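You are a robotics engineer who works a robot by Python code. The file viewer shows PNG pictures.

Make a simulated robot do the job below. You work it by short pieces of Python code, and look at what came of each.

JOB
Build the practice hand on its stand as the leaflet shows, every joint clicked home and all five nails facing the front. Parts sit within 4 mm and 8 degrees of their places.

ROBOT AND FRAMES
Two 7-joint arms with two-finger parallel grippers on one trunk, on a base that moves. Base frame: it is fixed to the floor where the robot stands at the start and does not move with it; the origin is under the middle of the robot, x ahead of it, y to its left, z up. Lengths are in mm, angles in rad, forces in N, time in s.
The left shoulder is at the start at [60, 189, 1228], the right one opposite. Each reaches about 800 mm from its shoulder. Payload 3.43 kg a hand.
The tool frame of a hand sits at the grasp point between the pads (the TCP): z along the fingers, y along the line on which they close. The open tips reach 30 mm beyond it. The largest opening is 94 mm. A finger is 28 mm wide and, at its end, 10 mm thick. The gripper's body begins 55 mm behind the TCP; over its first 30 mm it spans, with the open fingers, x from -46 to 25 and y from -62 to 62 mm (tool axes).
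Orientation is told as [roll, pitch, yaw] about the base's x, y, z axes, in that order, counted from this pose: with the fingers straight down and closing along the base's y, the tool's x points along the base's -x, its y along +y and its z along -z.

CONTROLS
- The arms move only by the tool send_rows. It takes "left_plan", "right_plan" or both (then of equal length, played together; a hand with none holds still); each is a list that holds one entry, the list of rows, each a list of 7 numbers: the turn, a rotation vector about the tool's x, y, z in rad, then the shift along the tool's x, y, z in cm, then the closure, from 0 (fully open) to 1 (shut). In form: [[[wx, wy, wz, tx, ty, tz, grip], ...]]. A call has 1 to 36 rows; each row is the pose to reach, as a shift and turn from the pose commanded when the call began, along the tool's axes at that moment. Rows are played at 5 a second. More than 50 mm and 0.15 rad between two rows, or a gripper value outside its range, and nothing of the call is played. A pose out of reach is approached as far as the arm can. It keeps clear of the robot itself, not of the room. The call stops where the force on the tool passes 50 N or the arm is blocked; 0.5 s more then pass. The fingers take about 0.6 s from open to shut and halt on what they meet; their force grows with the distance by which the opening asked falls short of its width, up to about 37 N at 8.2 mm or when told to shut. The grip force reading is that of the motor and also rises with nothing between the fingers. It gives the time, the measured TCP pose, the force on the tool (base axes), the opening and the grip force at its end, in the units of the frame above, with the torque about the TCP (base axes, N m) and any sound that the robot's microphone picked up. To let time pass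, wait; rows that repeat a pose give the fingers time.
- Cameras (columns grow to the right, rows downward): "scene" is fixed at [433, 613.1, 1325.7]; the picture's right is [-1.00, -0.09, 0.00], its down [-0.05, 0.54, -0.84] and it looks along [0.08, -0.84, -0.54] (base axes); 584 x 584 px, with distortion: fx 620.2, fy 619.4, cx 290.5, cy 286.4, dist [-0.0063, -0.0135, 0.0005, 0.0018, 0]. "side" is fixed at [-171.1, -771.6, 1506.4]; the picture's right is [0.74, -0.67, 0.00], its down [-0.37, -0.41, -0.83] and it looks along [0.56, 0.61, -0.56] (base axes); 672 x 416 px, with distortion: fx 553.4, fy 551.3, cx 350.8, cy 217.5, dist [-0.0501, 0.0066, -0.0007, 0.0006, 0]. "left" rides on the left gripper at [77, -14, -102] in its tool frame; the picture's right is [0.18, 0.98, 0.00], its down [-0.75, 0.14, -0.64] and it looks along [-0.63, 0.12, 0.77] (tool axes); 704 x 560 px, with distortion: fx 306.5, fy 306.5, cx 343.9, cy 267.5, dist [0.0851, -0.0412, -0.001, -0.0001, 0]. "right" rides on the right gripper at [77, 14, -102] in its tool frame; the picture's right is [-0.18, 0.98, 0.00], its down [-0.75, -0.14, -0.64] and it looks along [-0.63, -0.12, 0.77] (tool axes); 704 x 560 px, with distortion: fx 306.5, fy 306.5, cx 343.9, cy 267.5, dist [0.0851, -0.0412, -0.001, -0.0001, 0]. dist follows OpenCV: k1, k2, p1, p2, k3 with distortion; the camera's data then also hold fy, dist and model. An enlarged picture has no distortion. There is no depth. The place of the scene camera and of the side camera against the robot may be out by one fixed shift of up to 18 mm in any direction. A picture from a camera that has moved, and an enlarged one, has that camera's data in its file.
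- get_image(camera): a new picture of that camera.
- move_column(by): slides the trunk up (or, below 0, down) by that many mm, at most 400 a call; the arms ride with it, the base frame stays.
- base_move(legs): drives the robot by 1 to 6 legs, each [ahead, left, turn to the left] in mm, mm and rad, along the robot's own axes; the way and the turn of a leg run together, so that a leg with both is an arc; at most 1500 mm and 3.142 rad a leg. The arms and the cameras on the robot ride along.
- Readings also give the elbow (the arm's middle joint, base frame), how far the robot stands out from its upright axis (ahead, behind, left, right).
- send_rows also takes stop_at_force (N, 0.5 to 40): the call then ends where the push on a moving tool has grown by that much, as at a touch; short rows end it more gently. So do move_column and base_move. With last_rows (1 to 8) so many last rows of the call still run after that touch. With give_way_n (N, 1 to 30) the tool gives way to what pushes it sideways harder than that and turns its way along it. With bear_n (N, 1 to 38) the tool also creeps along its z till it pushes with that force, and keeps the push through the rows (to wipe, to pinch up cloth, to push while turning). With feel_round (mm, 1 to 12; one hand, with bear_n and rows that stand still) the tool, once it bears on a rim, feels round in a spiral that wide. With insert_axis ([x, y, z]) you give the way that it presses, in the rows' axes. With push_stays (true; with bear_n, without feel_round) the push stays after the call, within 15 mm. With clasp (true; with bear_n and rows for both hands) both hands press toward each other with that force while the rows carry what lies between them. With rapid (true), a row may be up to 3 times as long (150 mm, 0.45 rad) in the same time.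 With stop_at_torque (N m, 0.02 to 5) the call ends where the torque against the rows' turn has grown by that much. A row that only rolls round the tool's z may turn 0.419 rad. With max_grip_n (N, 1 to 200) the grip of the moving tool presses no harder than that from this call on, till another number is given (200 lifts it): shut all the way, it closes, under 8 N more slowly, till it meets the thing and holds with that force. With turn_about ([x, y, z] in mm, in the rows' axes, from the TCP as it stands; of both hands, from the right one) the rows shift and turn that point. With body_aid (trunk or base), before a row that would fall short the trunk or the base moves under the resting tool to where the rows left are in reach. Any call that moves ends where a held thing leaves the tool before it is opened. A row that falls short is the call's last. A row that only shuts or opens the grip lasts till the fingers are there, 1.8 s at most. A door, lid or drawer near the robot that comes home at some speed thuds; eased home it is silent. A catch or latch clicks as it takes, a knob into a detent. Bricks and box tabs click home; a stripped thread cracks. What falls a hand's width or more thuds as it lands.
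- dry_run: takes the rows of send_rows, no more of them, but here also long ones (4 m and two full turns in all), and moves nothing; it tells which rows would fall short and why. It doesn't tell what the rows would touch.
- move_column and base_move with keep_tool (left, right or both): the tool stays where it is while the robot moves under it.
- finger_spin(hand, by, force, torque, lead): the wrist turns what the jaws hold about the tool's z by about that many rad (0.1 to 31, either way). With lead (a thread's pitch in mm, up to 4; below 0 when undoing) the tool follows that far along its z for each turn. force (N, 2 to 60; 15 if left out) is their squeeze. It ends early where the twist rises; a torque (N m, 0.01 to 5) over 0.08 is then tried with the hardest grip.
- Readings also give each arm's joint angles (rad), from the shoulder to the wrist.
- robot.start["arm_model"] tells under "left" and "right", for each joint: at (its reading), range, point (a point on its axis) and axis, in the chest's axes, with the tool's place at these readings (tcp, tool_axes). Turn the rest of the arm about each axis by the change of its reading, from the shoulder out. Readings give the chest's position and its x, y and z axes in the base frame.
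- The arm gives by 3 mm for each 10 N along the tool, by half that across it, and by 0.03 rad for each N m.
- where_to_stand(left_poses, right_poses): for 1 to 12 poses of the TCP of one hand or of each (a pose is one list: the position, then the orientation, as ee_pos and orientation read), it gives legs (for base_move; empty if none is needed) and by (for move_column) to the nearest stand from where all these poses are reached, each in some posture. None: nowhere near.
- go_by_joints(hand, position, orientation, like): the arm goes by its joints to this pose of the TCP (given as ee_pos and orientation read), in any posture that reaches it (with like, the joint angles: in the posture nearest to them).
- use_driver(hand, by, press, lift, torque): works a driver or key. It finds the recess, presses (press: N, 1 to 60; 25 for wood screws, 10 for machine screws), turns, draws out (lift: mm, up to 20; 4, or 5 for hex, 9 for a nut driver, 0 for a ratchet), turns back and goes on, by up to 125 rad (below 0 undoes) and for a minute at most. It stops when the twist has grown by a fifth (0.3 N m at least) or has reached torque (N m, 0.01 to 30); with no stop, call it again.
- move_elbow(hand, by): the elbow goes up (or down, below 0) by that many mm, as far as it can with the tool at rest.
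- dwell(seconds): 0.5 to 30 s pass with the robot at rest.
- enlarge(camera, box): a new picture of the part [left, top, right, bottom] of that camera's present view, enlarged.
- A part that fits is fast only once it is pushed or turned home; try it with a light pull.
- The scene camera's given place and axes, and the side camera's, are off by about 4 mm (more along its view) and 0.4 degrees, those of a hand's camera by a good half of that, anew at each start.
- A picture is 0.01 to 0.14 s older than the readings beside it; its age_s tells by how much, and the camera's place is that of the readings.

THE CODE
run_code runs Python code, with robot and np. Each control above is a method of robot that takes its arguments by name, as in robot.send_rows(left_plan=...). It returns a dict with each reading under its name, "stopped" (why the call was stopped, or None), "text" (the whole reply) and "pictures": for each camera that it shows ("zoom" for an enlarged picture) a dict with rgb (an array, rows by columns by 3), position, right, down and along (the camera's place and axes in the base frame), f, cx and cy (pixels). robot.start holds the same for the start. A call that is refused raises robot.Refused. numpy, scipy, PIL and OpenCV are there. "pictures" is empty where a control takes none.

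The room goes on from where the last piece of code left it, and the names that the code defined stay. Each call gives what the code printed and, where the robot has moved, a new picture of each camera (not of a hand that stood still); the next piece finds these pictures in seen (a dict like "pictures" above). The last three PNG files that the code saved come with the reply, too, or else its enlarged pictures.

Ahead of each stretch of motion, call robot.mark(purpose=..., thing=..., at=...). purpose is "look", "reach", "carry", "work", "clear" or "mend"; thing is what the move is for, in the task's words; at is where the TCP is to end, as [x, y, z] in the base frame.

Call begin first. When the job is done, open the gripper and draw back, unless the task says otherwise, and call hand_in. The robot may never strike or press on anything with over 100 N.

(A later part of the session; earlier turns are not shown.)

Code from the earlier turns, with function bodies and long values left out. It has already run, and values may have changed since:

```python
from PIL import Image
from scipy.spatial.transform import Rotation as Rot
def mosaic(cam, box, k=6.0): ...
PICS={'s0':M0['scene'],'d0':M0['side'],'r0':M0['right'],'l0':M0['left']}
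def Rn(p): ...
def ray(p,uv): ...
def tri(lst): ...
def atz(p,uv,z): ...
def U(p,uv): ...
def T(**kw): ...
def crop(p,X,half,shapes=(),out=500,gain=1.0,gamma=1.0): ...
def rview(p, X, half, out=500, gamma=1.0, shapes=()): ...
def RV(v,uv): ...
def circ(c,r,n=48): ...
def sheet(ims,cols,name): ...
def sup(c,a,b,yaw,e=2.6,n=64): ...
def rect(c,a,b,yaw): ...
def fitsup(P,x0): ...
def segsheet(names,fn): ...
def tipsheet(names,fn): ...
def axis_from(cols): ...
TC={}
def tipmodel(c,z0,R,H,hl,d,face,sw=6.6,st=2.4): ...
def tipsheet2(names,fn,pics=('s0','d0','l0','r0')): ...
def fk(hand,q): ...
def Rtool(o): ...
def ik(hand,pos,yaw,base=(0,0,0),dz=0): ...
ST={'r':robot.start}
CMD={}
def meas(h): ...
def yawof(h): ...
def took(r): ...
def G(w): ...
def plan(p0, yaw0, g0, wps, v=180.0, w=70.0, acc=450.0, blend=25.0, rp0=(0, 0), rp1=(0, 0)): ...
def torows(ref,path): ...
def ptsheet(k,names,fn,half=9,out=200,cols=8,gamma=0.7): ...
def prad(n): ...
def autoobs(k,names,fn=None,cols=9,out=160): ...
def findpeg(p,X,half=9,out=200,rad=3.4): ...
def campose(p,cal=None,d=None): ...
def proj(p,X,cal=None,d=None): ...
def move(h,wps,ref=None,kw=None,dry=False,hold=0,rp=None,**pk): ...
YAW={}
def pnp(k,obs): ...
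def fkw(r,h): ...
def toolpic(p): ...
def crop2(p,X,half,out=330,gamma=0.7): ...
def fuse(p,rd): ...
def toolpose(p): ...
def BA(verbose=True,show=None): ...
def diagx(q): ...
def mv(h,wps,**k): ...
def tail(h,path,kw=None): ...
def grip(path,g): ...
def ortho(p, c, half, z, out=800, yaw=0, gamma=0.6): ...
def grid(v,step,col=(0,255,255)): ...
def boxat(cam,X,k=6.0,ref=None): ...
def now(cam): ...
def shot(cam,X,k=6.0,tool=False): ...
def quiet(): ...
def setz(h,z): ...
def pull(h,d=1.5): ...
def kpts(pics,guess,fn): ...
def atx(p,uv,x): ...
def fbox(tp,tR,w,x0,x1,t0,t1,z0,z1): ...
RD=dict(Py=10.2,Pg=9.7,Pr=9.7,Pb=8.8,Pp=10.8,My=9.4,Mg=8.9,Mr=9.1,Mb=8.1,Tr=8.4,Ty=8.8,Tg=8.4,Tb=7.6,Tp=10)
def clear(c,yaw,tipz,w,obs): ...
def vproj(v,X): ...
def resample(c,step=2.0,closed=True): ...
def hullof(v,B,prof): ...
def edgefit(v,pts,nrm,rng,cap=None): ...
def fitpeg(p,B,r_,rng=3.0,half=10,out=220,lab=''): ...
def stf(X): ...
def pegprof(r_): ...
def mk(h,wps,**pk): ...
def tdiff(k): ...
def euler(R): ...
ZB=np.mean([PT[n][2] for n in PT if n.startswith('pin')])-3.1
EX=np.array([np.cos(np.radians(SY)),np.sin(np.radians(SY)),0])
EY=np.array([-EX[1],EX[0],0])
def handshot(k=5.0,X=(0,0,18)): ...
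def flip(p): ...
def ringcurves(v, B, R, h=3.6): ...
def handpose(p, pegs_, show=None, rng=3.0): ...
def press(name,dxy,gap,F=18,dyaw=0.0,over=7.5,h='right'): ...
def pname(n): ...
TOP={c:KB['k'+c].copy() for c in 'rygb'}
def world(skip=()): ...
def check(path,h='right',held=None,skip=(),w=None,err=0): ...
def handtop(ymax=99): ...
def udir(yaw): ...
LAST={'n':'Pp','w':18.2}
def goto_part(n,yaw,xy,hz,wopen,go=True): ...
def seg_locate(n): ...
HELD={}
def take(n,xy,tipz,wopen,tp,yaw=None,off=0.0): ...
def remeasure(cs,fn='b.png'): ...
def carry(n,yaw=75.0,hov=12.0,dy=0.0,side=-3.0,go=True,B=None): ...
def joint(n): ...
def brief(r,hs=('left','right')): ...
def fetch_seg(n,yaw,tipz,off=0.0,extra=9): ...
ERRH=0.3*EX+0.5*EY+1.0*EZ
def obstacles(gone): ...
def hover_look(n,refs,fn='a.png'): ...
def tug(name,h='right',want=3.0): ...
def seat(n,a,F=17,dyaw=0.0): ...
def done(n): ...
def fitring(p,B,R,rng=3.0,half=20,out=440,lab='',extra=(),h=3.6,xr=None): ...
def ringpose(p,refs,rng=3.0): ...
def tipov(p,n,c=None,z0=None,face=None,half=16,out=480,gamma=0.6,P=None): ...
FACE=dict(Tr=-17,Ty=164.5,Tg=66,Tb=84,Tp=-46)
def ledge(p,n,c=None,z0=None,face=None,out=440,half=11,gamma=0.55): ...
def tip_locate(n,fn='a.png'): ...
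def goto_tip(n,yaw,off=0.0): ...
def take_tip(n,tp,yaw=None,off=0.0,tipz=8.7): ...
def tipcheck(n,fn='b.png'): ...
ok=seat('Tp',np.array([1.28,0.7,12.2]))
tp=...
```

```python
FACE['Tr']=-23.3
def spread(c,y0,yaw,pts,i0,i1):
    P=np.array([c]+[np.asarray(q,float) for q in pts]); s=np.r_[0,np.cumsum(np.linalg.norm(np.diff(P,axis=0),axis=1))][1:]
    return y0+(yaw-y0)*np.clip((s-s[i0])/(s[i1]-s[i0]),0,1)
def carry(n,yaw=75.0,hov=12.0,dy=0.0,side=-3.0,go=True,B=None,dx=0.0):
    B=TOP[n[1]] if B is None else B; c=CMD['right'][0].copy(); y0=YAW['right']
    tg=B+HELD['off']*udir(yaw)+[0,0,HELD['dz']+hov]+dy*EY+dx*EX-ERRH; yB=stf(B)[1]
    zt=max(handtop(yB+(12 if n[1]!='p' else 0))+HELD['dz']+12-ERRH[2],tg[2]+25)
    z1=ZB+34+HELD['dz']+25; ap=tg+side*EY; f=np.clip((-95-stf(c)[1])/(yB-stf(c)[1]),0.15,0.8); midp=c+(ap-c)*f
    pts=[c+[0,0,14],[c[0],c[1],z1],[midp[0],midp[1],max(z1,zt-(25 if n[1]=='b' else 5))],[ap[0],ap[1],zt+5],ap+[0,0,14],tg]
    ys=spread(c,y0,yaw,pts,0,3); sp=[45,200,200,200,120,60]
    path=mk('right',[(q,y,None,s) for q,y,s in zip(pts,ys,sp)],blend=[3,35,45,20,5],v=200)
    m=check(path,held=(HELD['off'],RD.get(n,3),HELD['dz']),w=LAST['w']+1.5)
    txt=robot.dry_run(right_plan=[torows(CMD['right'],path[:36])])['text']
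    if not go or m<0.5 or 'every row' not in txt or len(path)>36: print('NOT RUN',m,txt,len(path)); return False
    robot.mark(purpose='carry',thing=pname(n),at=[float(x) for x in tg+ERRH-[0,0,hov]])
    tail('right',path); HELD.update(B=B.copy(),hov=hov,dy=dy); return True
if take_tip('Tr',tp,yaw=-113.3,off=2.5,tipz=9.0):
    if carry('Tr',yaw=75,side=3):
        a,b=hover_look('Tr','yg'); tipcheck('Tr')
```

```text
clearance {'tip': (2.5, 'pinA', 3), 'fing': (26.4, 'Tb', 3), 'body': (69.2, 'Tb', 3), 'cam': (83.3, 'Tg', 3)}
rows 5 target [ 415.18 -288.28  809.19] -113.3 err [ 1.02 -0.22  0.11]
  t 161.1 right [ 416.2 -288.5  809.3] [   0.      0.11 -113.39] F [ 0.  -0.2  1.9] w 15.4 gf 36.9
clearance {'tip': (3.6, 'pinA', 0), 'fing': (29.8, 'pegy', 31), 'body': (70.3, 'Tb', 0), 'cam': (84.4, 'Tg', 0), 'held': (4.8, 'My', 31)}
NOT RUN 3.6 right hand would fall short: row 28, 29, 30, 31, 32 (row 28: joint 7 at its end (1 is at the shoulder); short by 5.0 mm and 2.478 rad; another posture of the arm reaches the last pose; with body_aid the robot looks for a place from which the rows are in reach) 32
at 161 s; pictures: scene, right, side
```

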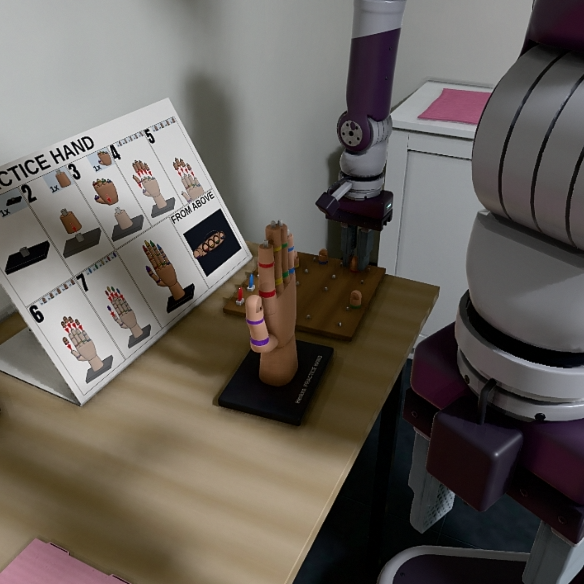

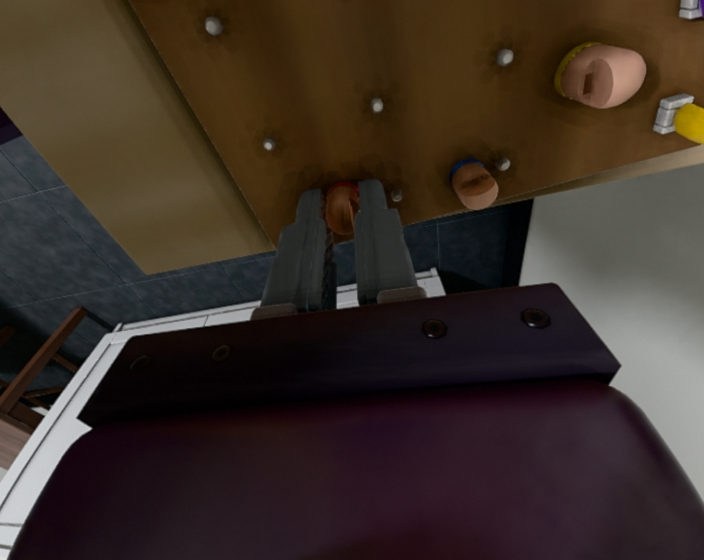

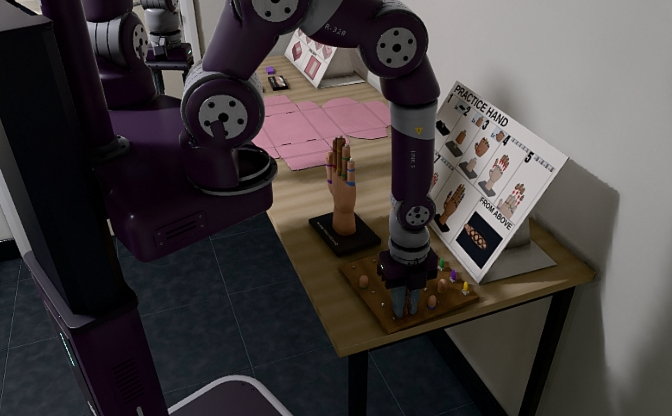

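```python
def torows(ref,path):
    p0,R=ref; rows=[]; prev=np.zeros(3)
    for p,o,g in path:
        Rt=Rtool(np.radians(o)); w=Rot.from_matrix(R.T@Rt).as_rotvec(); nw=np.linalg.norm(w)
        if nw>1e-6:
            w2=w*(1-2*np.pi/nw)
            if np.linalg.norm(w2-prev)<np.linalg.norm(w-prev): w=w2
        prev=w; rows.append([*map(float,w),*map(float,R.T@(np.asarray(p)-p0)/10),float(g)])
    return rows
if carry('Tr',yaw=75,side=3):
    a,b=hover_look('Tr','yg'); tipcheck('Tr')
```

```text
clearance {'tip': (3.6, 'pinA', 0), 'fing': (29.8, 'pegy', 31), 'body': (70.3, 'Tb', 0), 'cam': (84.4, 'Tg', 0), 'held': (4.8, 'My', 31)}
rows 32 target [ 524.     21.93 1029.14] 75.0 err [1.6  0.57 1.26]
  t 168.5 right [ 525.6   22.5 1030.4] [ 0.11 -0.17 74.94] F [0.5 0.9 0.3] w 15.4 gf 37.2
fixed cams: [ 1.85  0.95 12.34] q [0.49, 0.59]
in hand ring [ -2.69  -0.23 -39.2 ] 0.61
hand cam:   [ 1.78  0.4  12.34] q [0.76, 0.81] tool-cmd [2.02 1.3  0.72] [ 0.16 -0.16 74.93]
at 169 s; pictures: scene, right, side, a.png, b.png
```

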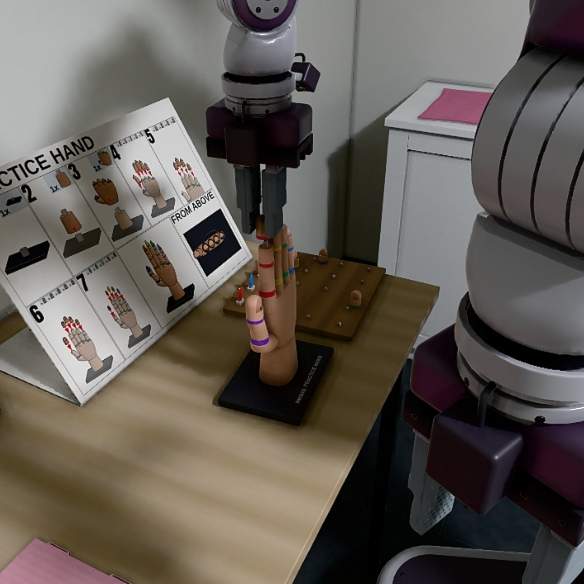

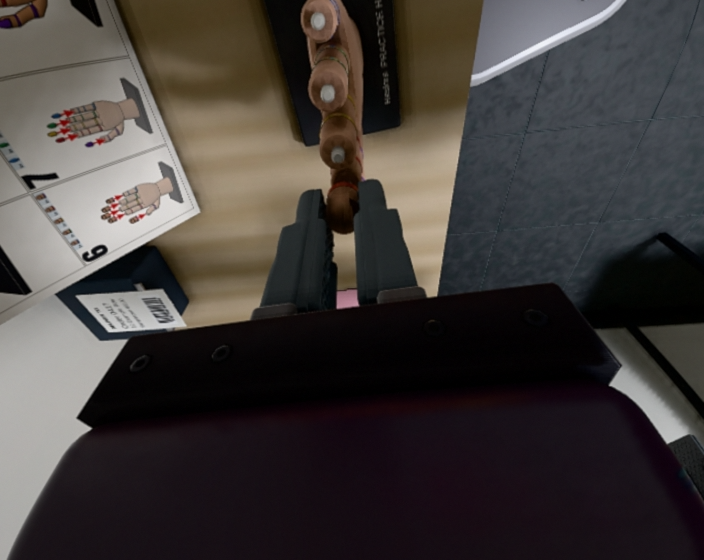

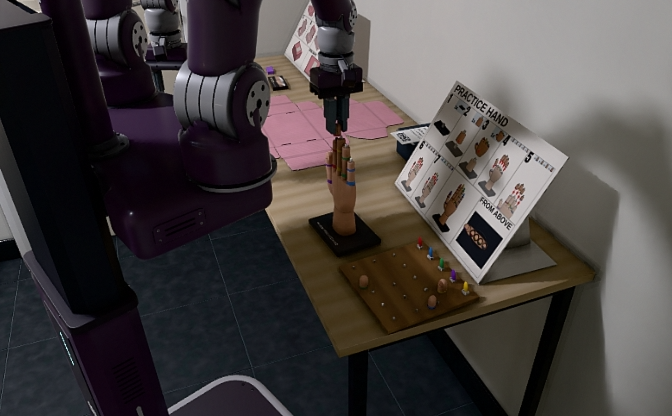

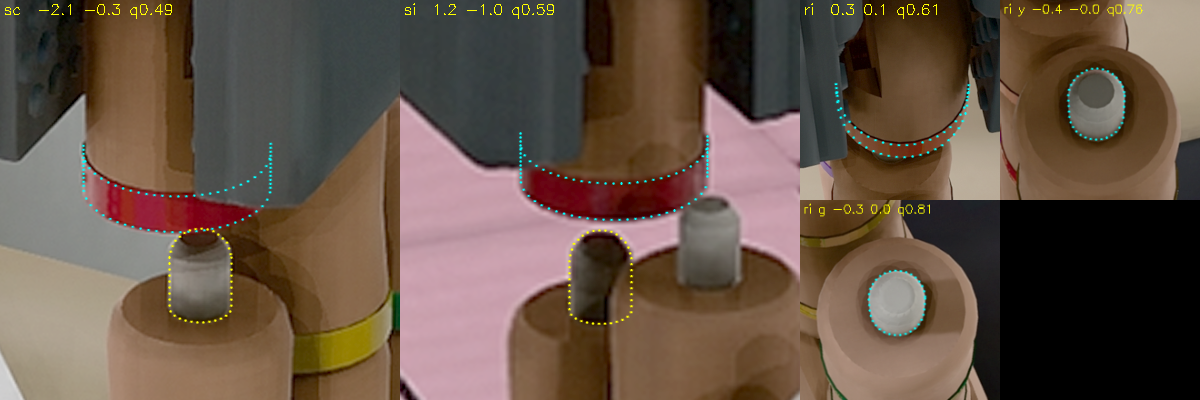

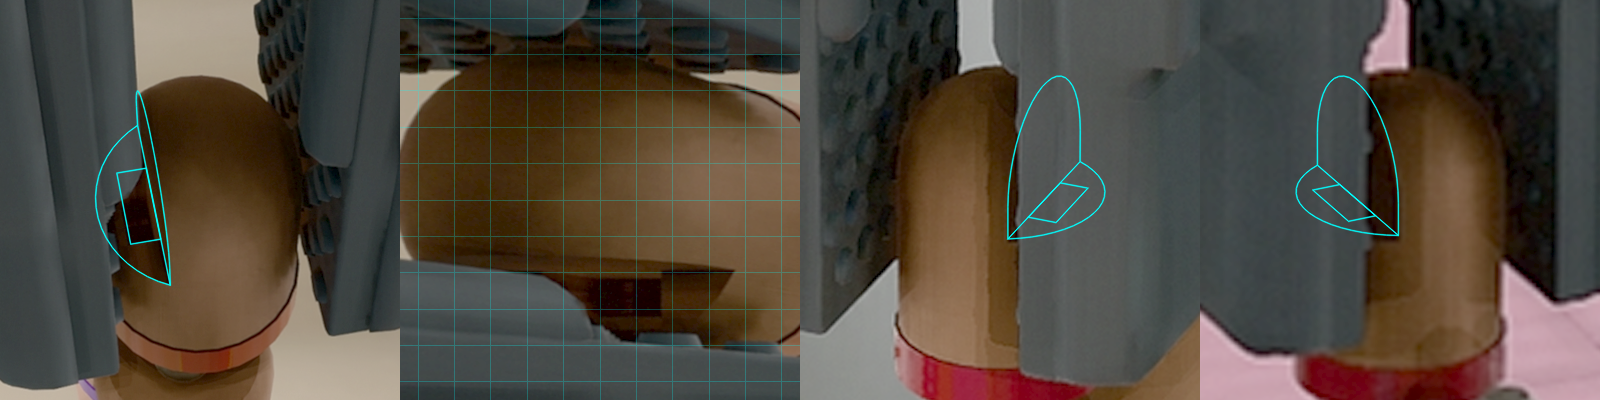

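```python
ok=seat('Tr',(a+b)/2); joint('Tr'); print(ok)
if ok: tp,tR=goto_tip('Ty',74.5,off=-1)
```

```text
rows 5 target [ 522.07   21.75 1006.8 ] 75.0 err [ 2.93  0.85 12.3 ]
  t 170.2 right [ 525.    22.6 1019.1] [-0.29 -0.17 75.11] F [ 1.2 -0.7  2.5] w 15.4 gf 37.0
  | heard: snap | stopped in row 5 (right hand): the force on the tool changed by as much as was asked; the commanded pose now l
sank 11.3 of 12.3, snap True
rows 3 target [ 522.07   21.75 1018.84] 75.0 err [2.53 0.85 0.36]
  t 170.9 right [ 524.6   22.6 1019.2] [-0.29 -0.06 75.  ] F [ 3.2 -1.2 -2.5] w 15.4 gf 37.0
TUG 2.0 mm asked, rose 0.1, Fz -2.5
True
clearance {'tip': (3.0, 'Tr', 0), 'fing': (12.8, 'Tr', 0), 'body': (70.4, 'Tr', 0), 'cam': (90.4, 'Tr', 0)}
rows 16 target [ 519.59 -294.25  834.69] 74.5 err [ 2.01 -0.45 -0.09]
  t 175.9 right [ 521.6 -294.7  834.6] [-0.06 -0.23 74.43] F [-0.4 -0.4  0.1] w 26.2 gf 0.1
tool-cmd [ 0.4   0.31 -0.53] eul [-0.02 -0.24 74.46] q 0.6884878225590414
at 176 s; pictures: scene, right, side, c.png, a.png
```

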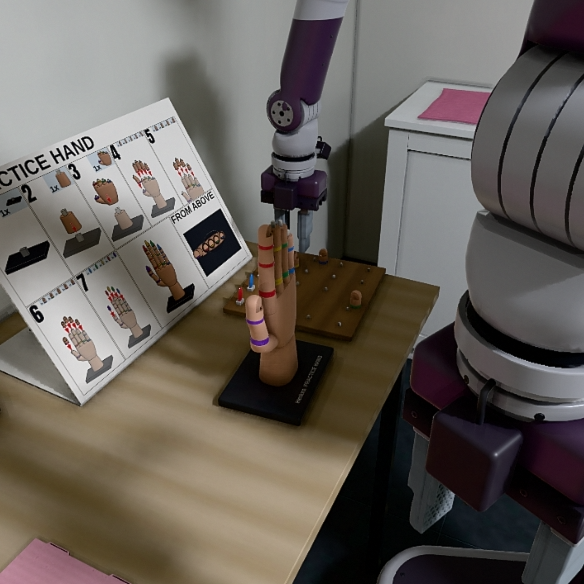

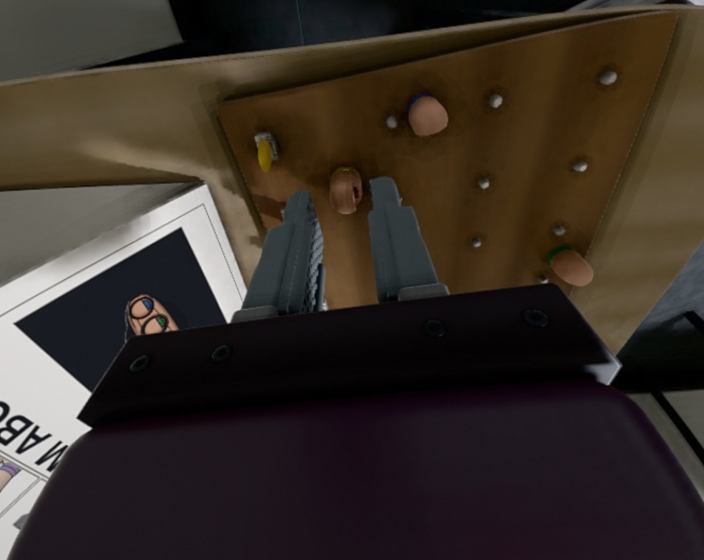

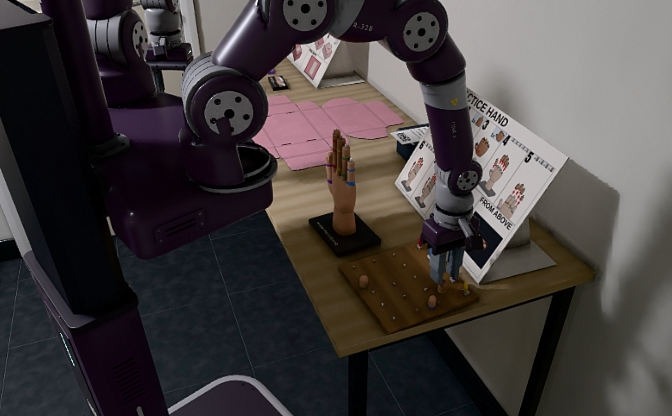

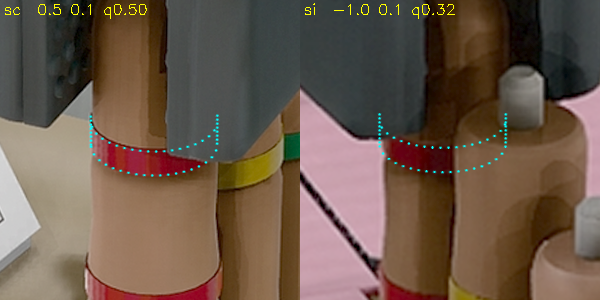

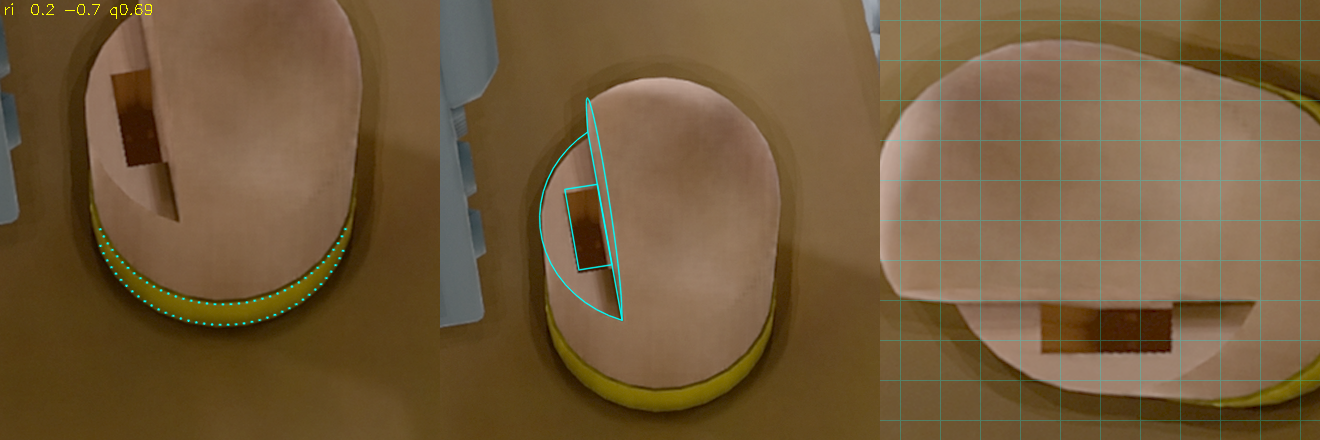

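```python
FACE['Ty']=164.8
if take_tip('Ty',tp,yaw=74.8,off=-1,tipz=8.7):
    remeasure('yg',None)
    if carry('Ty',yaw=75,dy=-0.3,side=-4):
        a,b=hover_look('Ty','gb'); tipcheck('Ty')
```

```text
clearance {'tip': (2.9, 'pinG', 2), 'fing': (5.6, 'Np', 2), 'body': (62.9, 'Np', 2), 'cam': (79.1, 'Ny', 2)}
rows 4 target [ 519.59 -294.25  808.89] 74.8 err [1.01 1.15 2.21]
  t 177.4 right [ 520.6 -293.1  811.1] [ 0.06 -0.17 75.  ] F [ 0.1 -0.1 -0.4] w 16.1 gf 36.8
peg y [ -0.07  11.11 991.92] change [-0.09 -0.01  0.07] q [0.57, 0.58] 
peg g [  0.05 -10.99 983.  ] change [ 0.05 -0.03  0.11] q [0.68, 0.65] 
clearance {'tip': (6.6, 'pinG', 0), 'fing': (9.0, 'Np', 0), 'body': (64.0, 'Np', 0), 'cam': (80.1, 'Ny', 0), 'held': (4.8, 'pegy', 17)}
rows 18 target [ 517.28   -2.96 1041.82] 75.0 err [ 1.02 -0.54  1.58]
  t 182.0 right [ 518.3   -3.5 1043.4] [ 0.06 -0.11 75.  ] F [-0.7  0.3  0.6] w 16.1 gf 36.6
fixed cams: [-0.03 -1.17 11.48] q [0.57, 0.55]
in hand ring [ -0.62  -0.23 -38.9 ] 0.65
hand cam:   [ 0.02 -1.46 11.48] q [0.76, 0.77] tool-cmd [0.11 0.63 0.84] [ 0.09 -0.2  74.97]
at 182 s; pictures: scene, right, side, a.png, b.png
```

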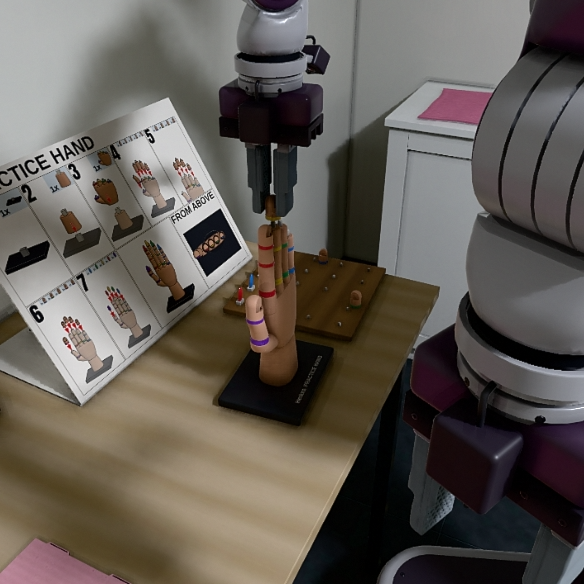

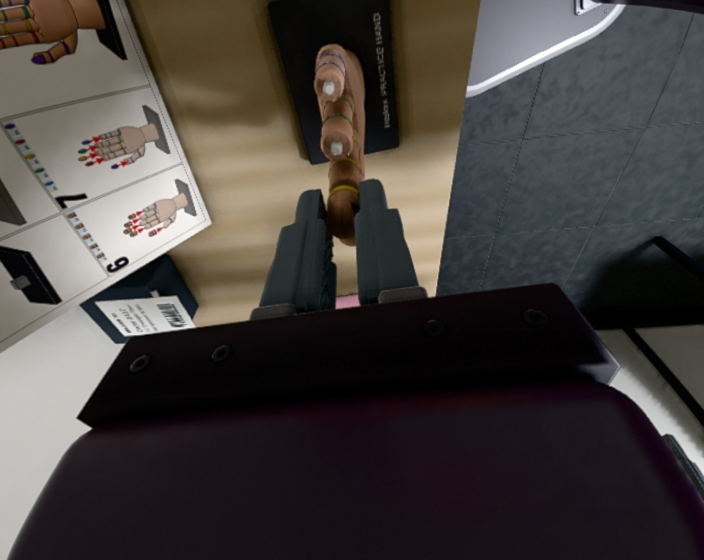

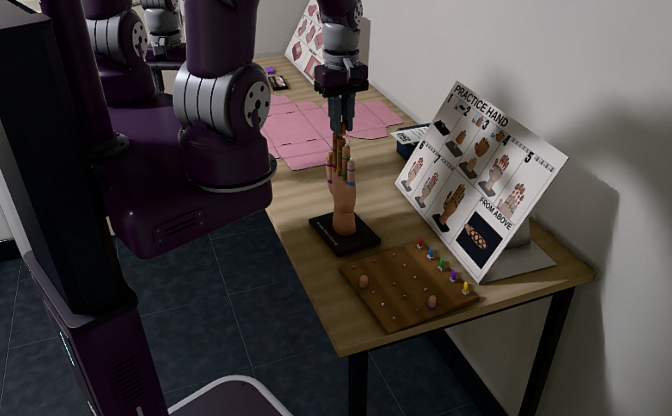

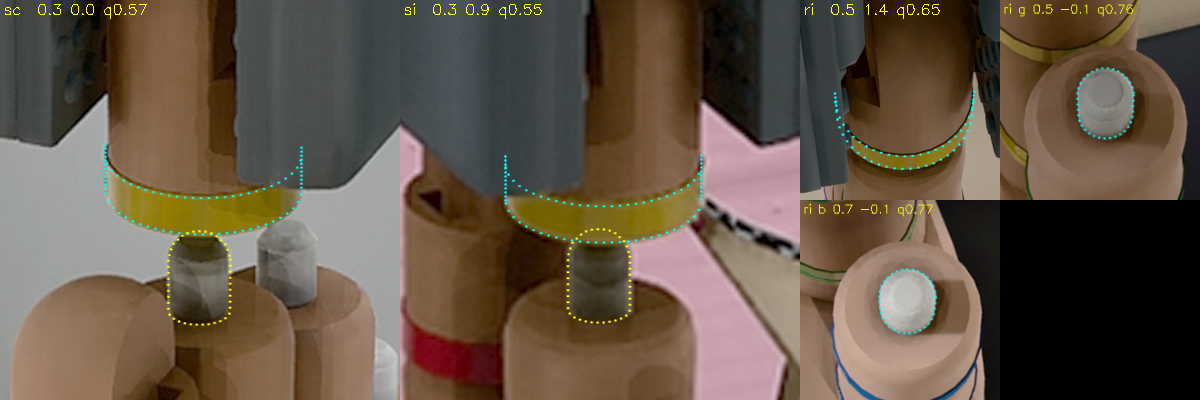

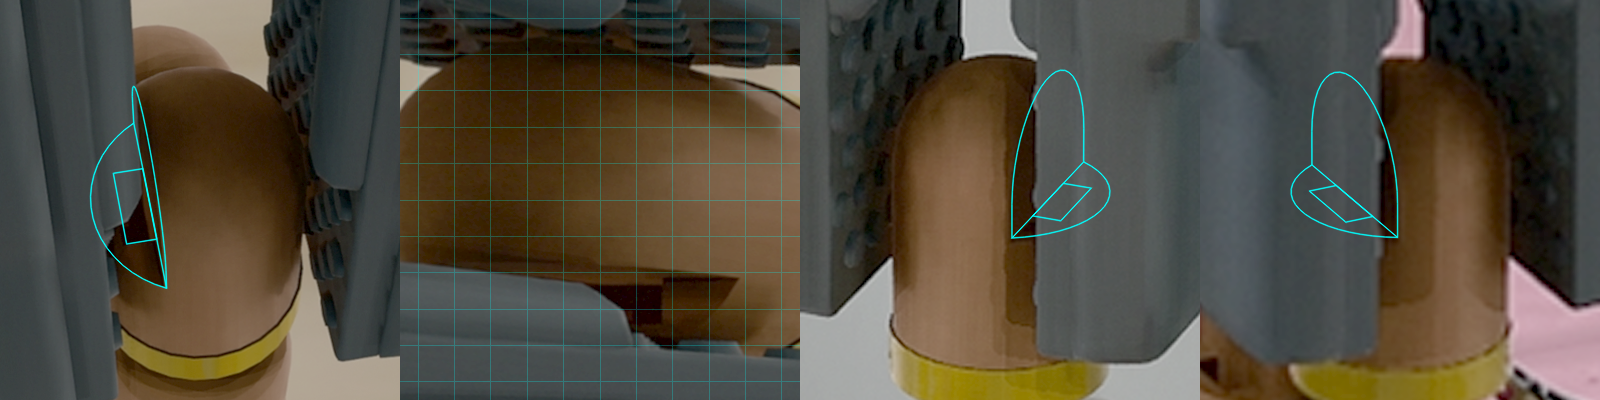

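```python
ok=seat('Ty',(a+b)/2); joint('Ty'); print(ok)
if ok: tp,tR=goto_tip('Tg',-27,off=-3)
```

```text
rows 5 target [ 517.63   -1.69 1020.33] 75.0 err [-0.23 -0.51 12.67]
  t 183.6 right [ 517.4   -2.2 1033. ] [ 0.06 -0.11 74.94] F [-0.1 -0.4  2. ] w 16.1 gf 37.2
  | heard: snap | stopped in row 5 (right hand): the force on the tool changed by as much as was asked; the commanded pose now l
sank 10.4 of 11.5, snap True
rows 3 target [ 517.63   -1.69 1032.18] 75.0 err [-0.33 -0.91  0.92]
  t 184.3 right [ 517.3   -2.6 1033.1] [ 0.17 -0.11 74.94] F [ 0.2  0.6 -3.1] w 16.1 gf 37.1
TUG 1.9 mm asked, rose 0.1, Fz -3.1
True
clearance {'tip': (4.6, 'Ty', 1), 'fing': (13.1, 'Ty', 0), 'body': (45.4, 'Ty', 11), 'cam': (90.7, 'Ty', 0)}
rows 20 target [ 412.52 -180.5   834.19] -27.0 err [ 0.78 -0.8   1.51]
  t 189.5 right [ 413.3 -181.3  835.7] [  0.    -0.11 -27.04] F [-0.2  0.5 -1. ] w 26.0 gf 0.0
tool-cmd [0.16 0.15 1.22] eul [  0.02  -0.15 -27.03] q 0.6914040285755017
at 190 s; pictures: scene, right, side, c.png, a.png
```

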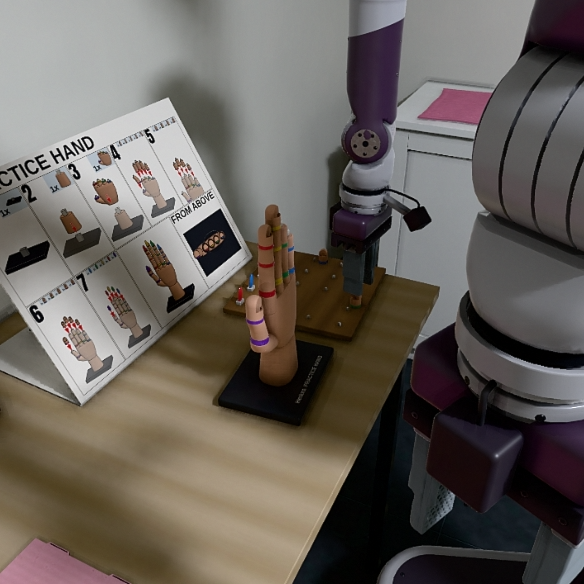

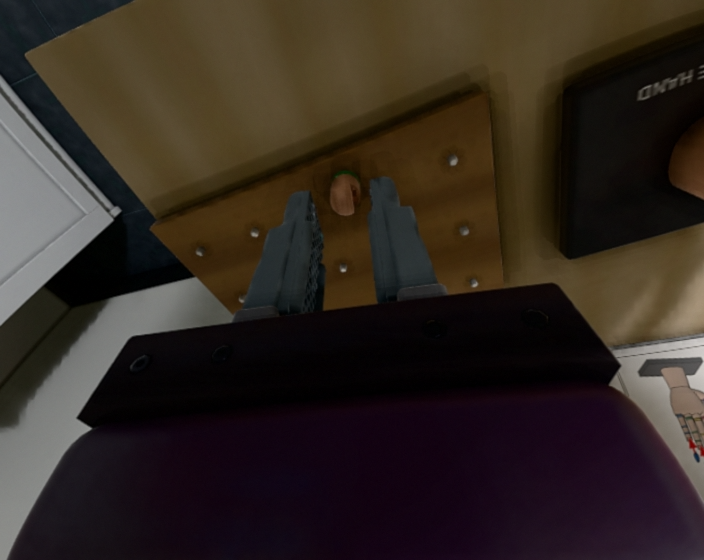

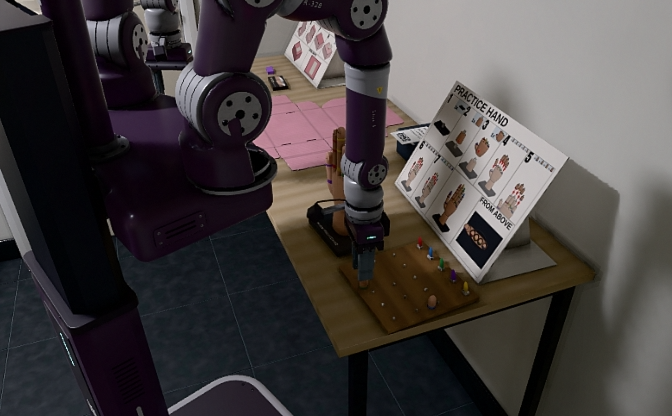

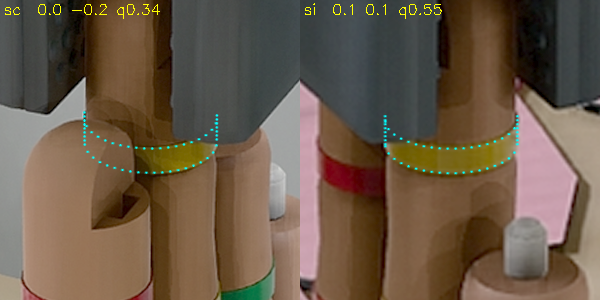

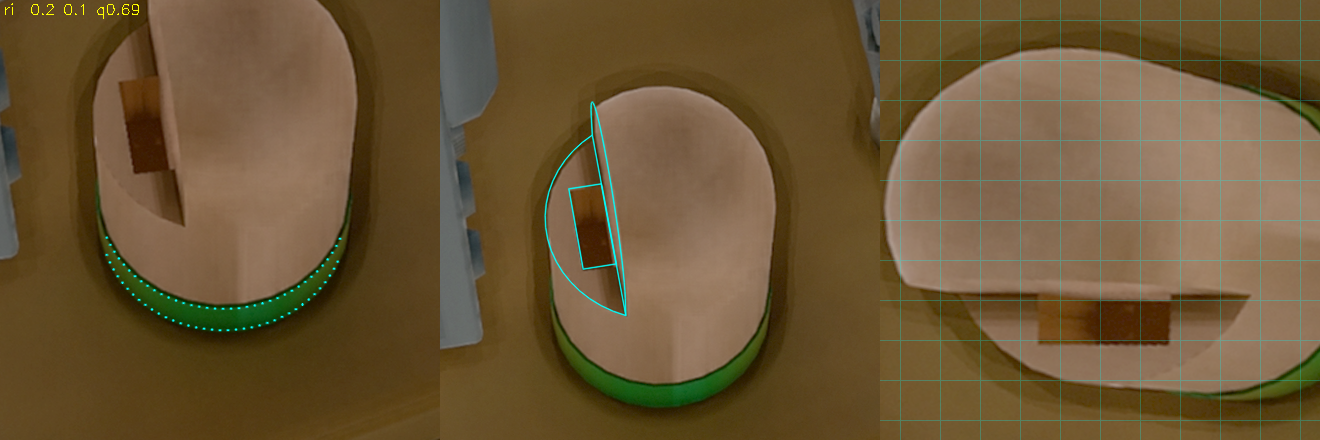

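```python
FACE['Tg']=62.7
if take_tip('Tg',tp,yaw=-27.3,off=-3,tipz=8.9):
    if carry('Tg',yaw=75,dy=-0.3,side=-4):
        a,b=hover_look('Tg','b'); tipcheck('Tg')
```

```text
clearance {'tip': (2.4, 'pinD', 2), 'fing': (29.6, 'pinC', 2), 'body': (87.6, 'pinB', 2)}
rows 4 target [ 412.53 -180.49  809.09] -27.3 err [-0.93  0.09  1.31]
  t 191.0 right [ 411.6 -180.4  810.4] [  0.     0.11 -27.44] F [ 0.  -0.4  0.4] w 15.4 gf 37.1
clearance {'tip': (3.4, 'pinC', 0), 'fing': (12.5, 'Ty', 20), 'body': (56.1, 'Mb', 8), 'held': (4.8, 'pegg', 20)}
rows 21 target [ 511.15  -26.27 1033.1 ] 75.0 err [-0.05 -0.73 -0.7 ]
  t 195.6 right [ 511.1  -27.  1032.4] [-0.11  0.06 75.  ] F [ 0.3 -0.1 -0.9] w 15.4 gf 36.8
fixed cams: [-0.15 -1.94 10.72] q [0.35, 0.49]
in hand ring [  2.57  -0.24 -39.1 ] 0.6
hand cam:   [ 0.03 -1.98 10.72] q [0.74] tool-cmd [ 0.02 -0.57 -0.62] [-0.14  0.   74.94]
at 196 s; pictures: scene, right, side, a.png, b.png
```

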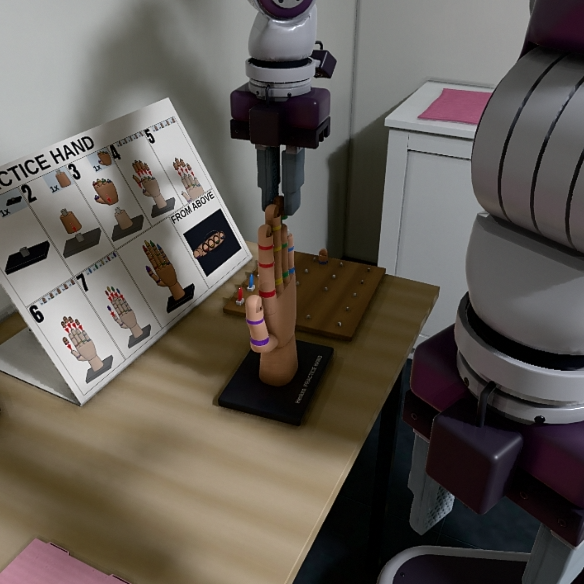

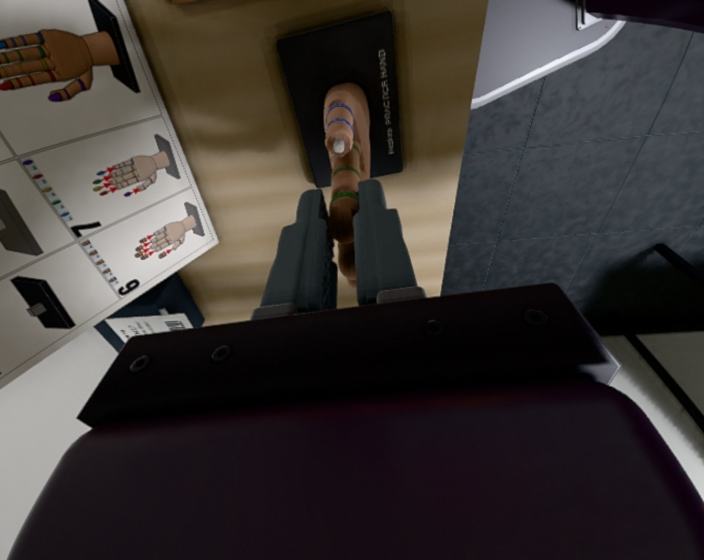

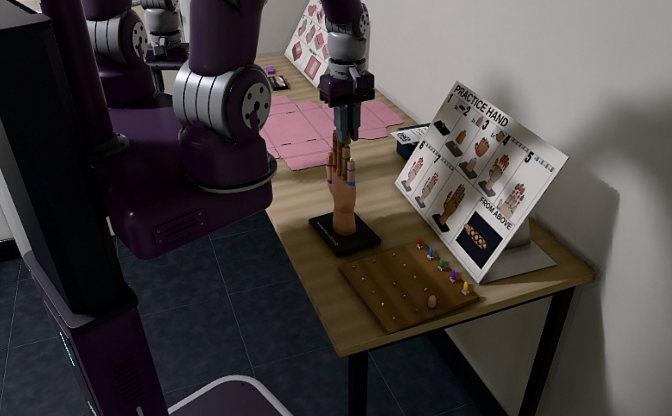

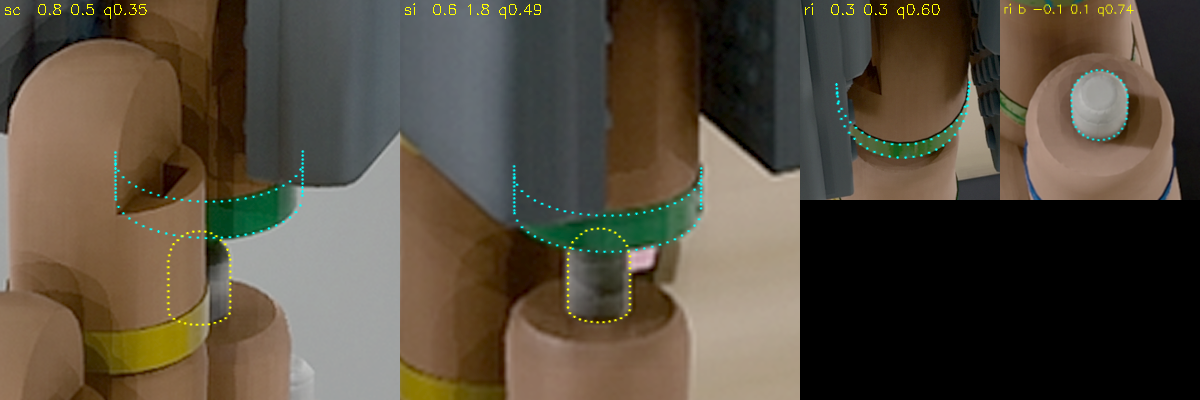

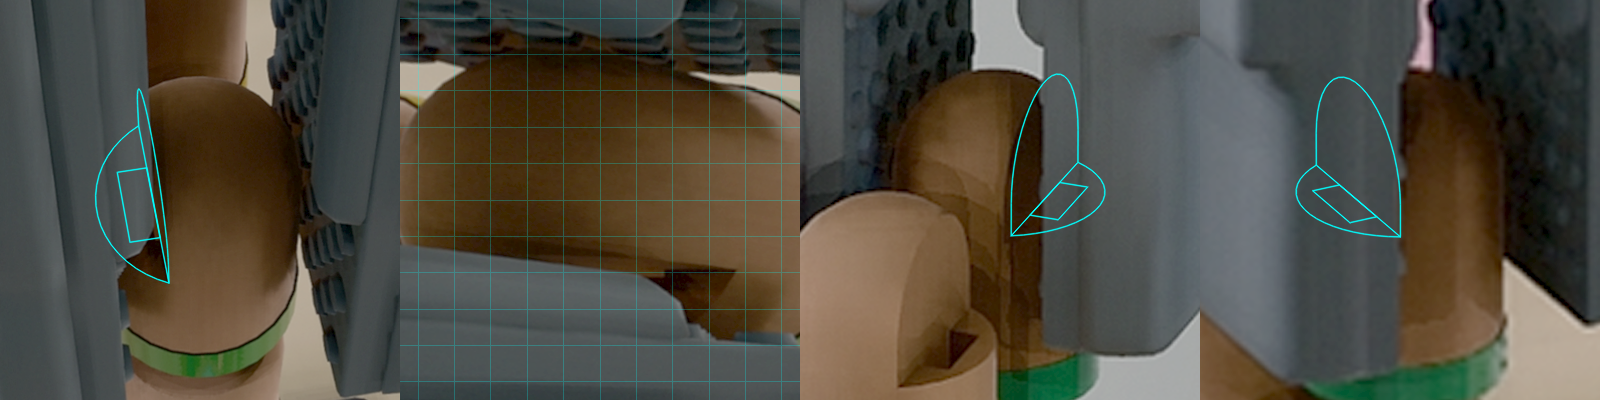

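```python
ok=seat('Tg',(a+b)/2); joint('Tg'); print(ok)
if ok: tp,tR=goto_tip('Tb',-7.8,off=-3.5)
```

```text
rows 5 target [ 511.72  -24.4  1012.38] 75.0 err [-0.72 -0.6   9.32]
  t 197.3 right [ 511.   -25.  1021.7] [-0.11  0.17 75.  ] F [-1.1 -1.8  2.5] w 15.4 gf 36.9
  | heard: snap | stopped in row 5 (right hand): the force on the tool changed by as much as was asked; the commanded pose now l
sank 10.7 of 10.7, snap True
rows 3 target [ 511.72  -24.4  1024.42] 75.0 err [-0.82 -0.6  -2.72]
  t 198.0 right [ 510.9  -25.  1021.7] [-0.11  0.17 75.  ] F [-0.5 -2.3 -3.7] w 15.4 gf 36.9
TUG 2.0 mm asked, rose 0.0, Fz -3.7
True
clearance {'tip': (4.7, 'Tg', 0), 'fing': (8.1, 'Ty', 0), 'body': (54.6, 'Tg', 7), 'cam': (92.9, 'Tg', 0)}
rows 17 target [ 467.39 -308.23  832.19] -7.8 err [ 1.41 -1.07 -1.09]
  t 203.0 right [ 468.8 -309.3  831.1] [ 0.    0.06 -7.73] F [ 0.3 -0.2 -0.5] w 24.1 gf 0.2
tool-cmd [ 0.25  0.18 -1.55] eul [-0.11 -0.03 -7.8 ] q 0.6167746216380025
at 203 s; pictures: scene, right, side, c.png, a.png
```

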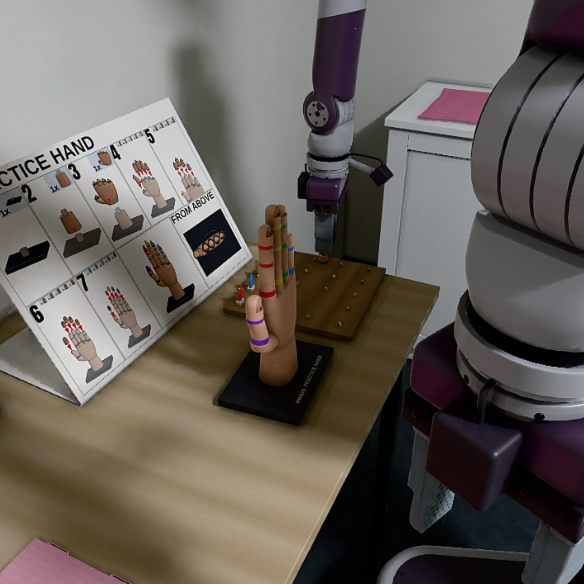

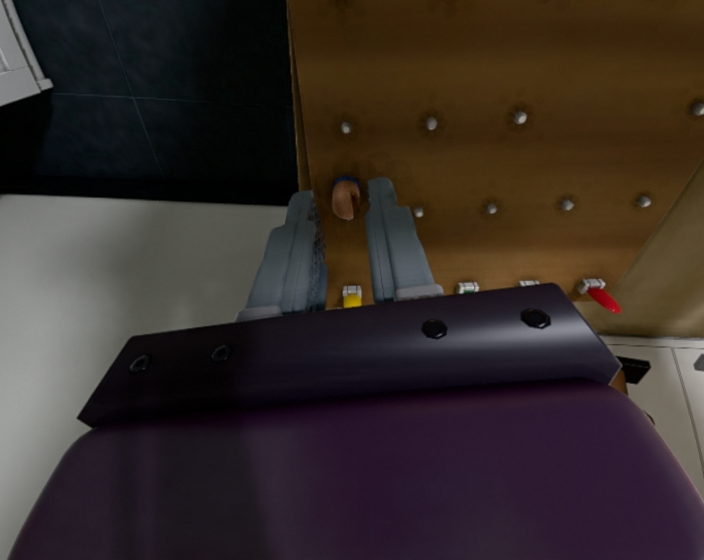

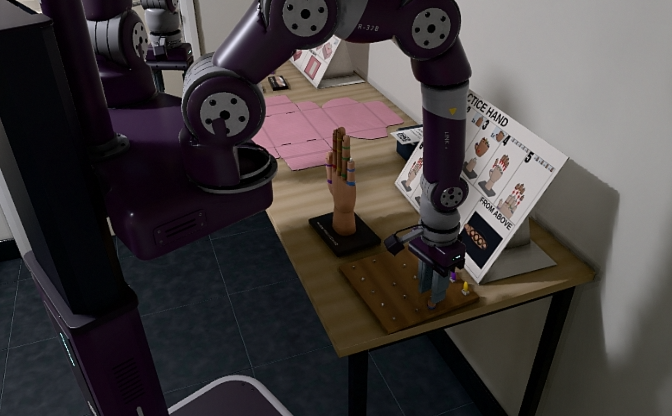

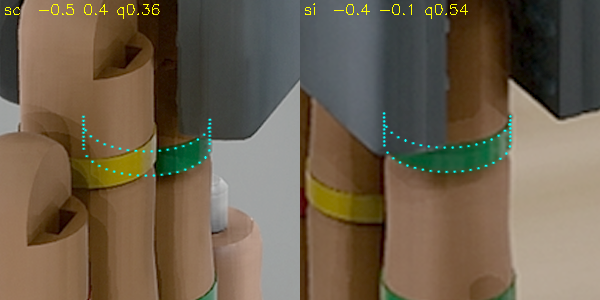

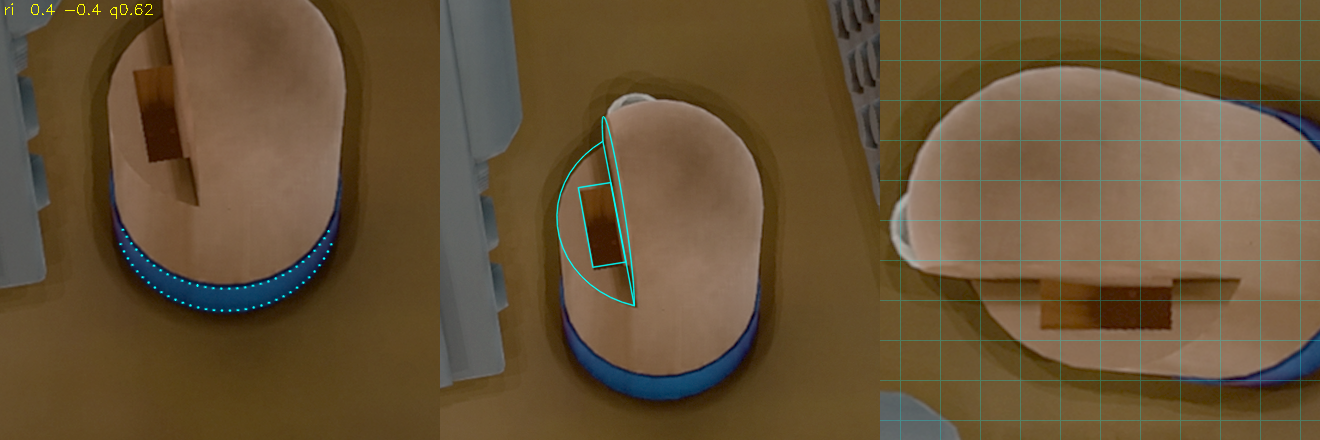

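```python
PICS['nl']=fuse(mosaic('right',[320,260,640,353]),ST['r'])
if take_tip('Tb',tp,yaw=-7.8,off=-3.5,tipz=8.0):
    if carry('Tb',yaw=75,dy=0.0,side=-4):
        a,b=hover_look('Tb',''); tipcheck('Tb')
```

```text
clearance {'tip': (9.6, 'pinI', 2), 'fing': (30.2, 'pinI', 2), 'body': (69.1, 'Ny', 2)}
rows 4 target [ 467.39 -308.23  808.19] -7.8 err [-0.39 -0.47  0.91]
  t 204.5 right [ 467.  -308.7  809.1] [ 0.06  0.17 -7.73] F [ 0.9 -0.6  0.1] w 13.7 gf 36.7
clearance {'tip': (5.1, 'Tg', 18), 'fing': (4.5, 'Tg', 18), 'body': (45.8, 'Ty', 18), 'held': (4.8, 'pegb', 18), 'cam': (90.6, 'Tg', 18)}
rows 19 target [ 505.26  -47.72 1009.26] 75.0 err [ 0.94 -0.08  1.04]
  t 209.3 right [ 506.2  -47.8 1010.3] [ 0.17 -0.06 74.94] F [0.9 0.  0.4] w 13.7 gf 37.2
fixed cams: [-0.05  0.92 12.33] q [0.41, 0.45]
in hand ring [  5.29  -0.33 -38.2 ] 0.58
hand cam:   [ 0.06  1.34 12.33] q [] tool-cmd [0.23 0.59 0.21] [ 0.15 -0.13 74.98]
at 209 s; pictures: scene, right, side, a.png, b.png
```

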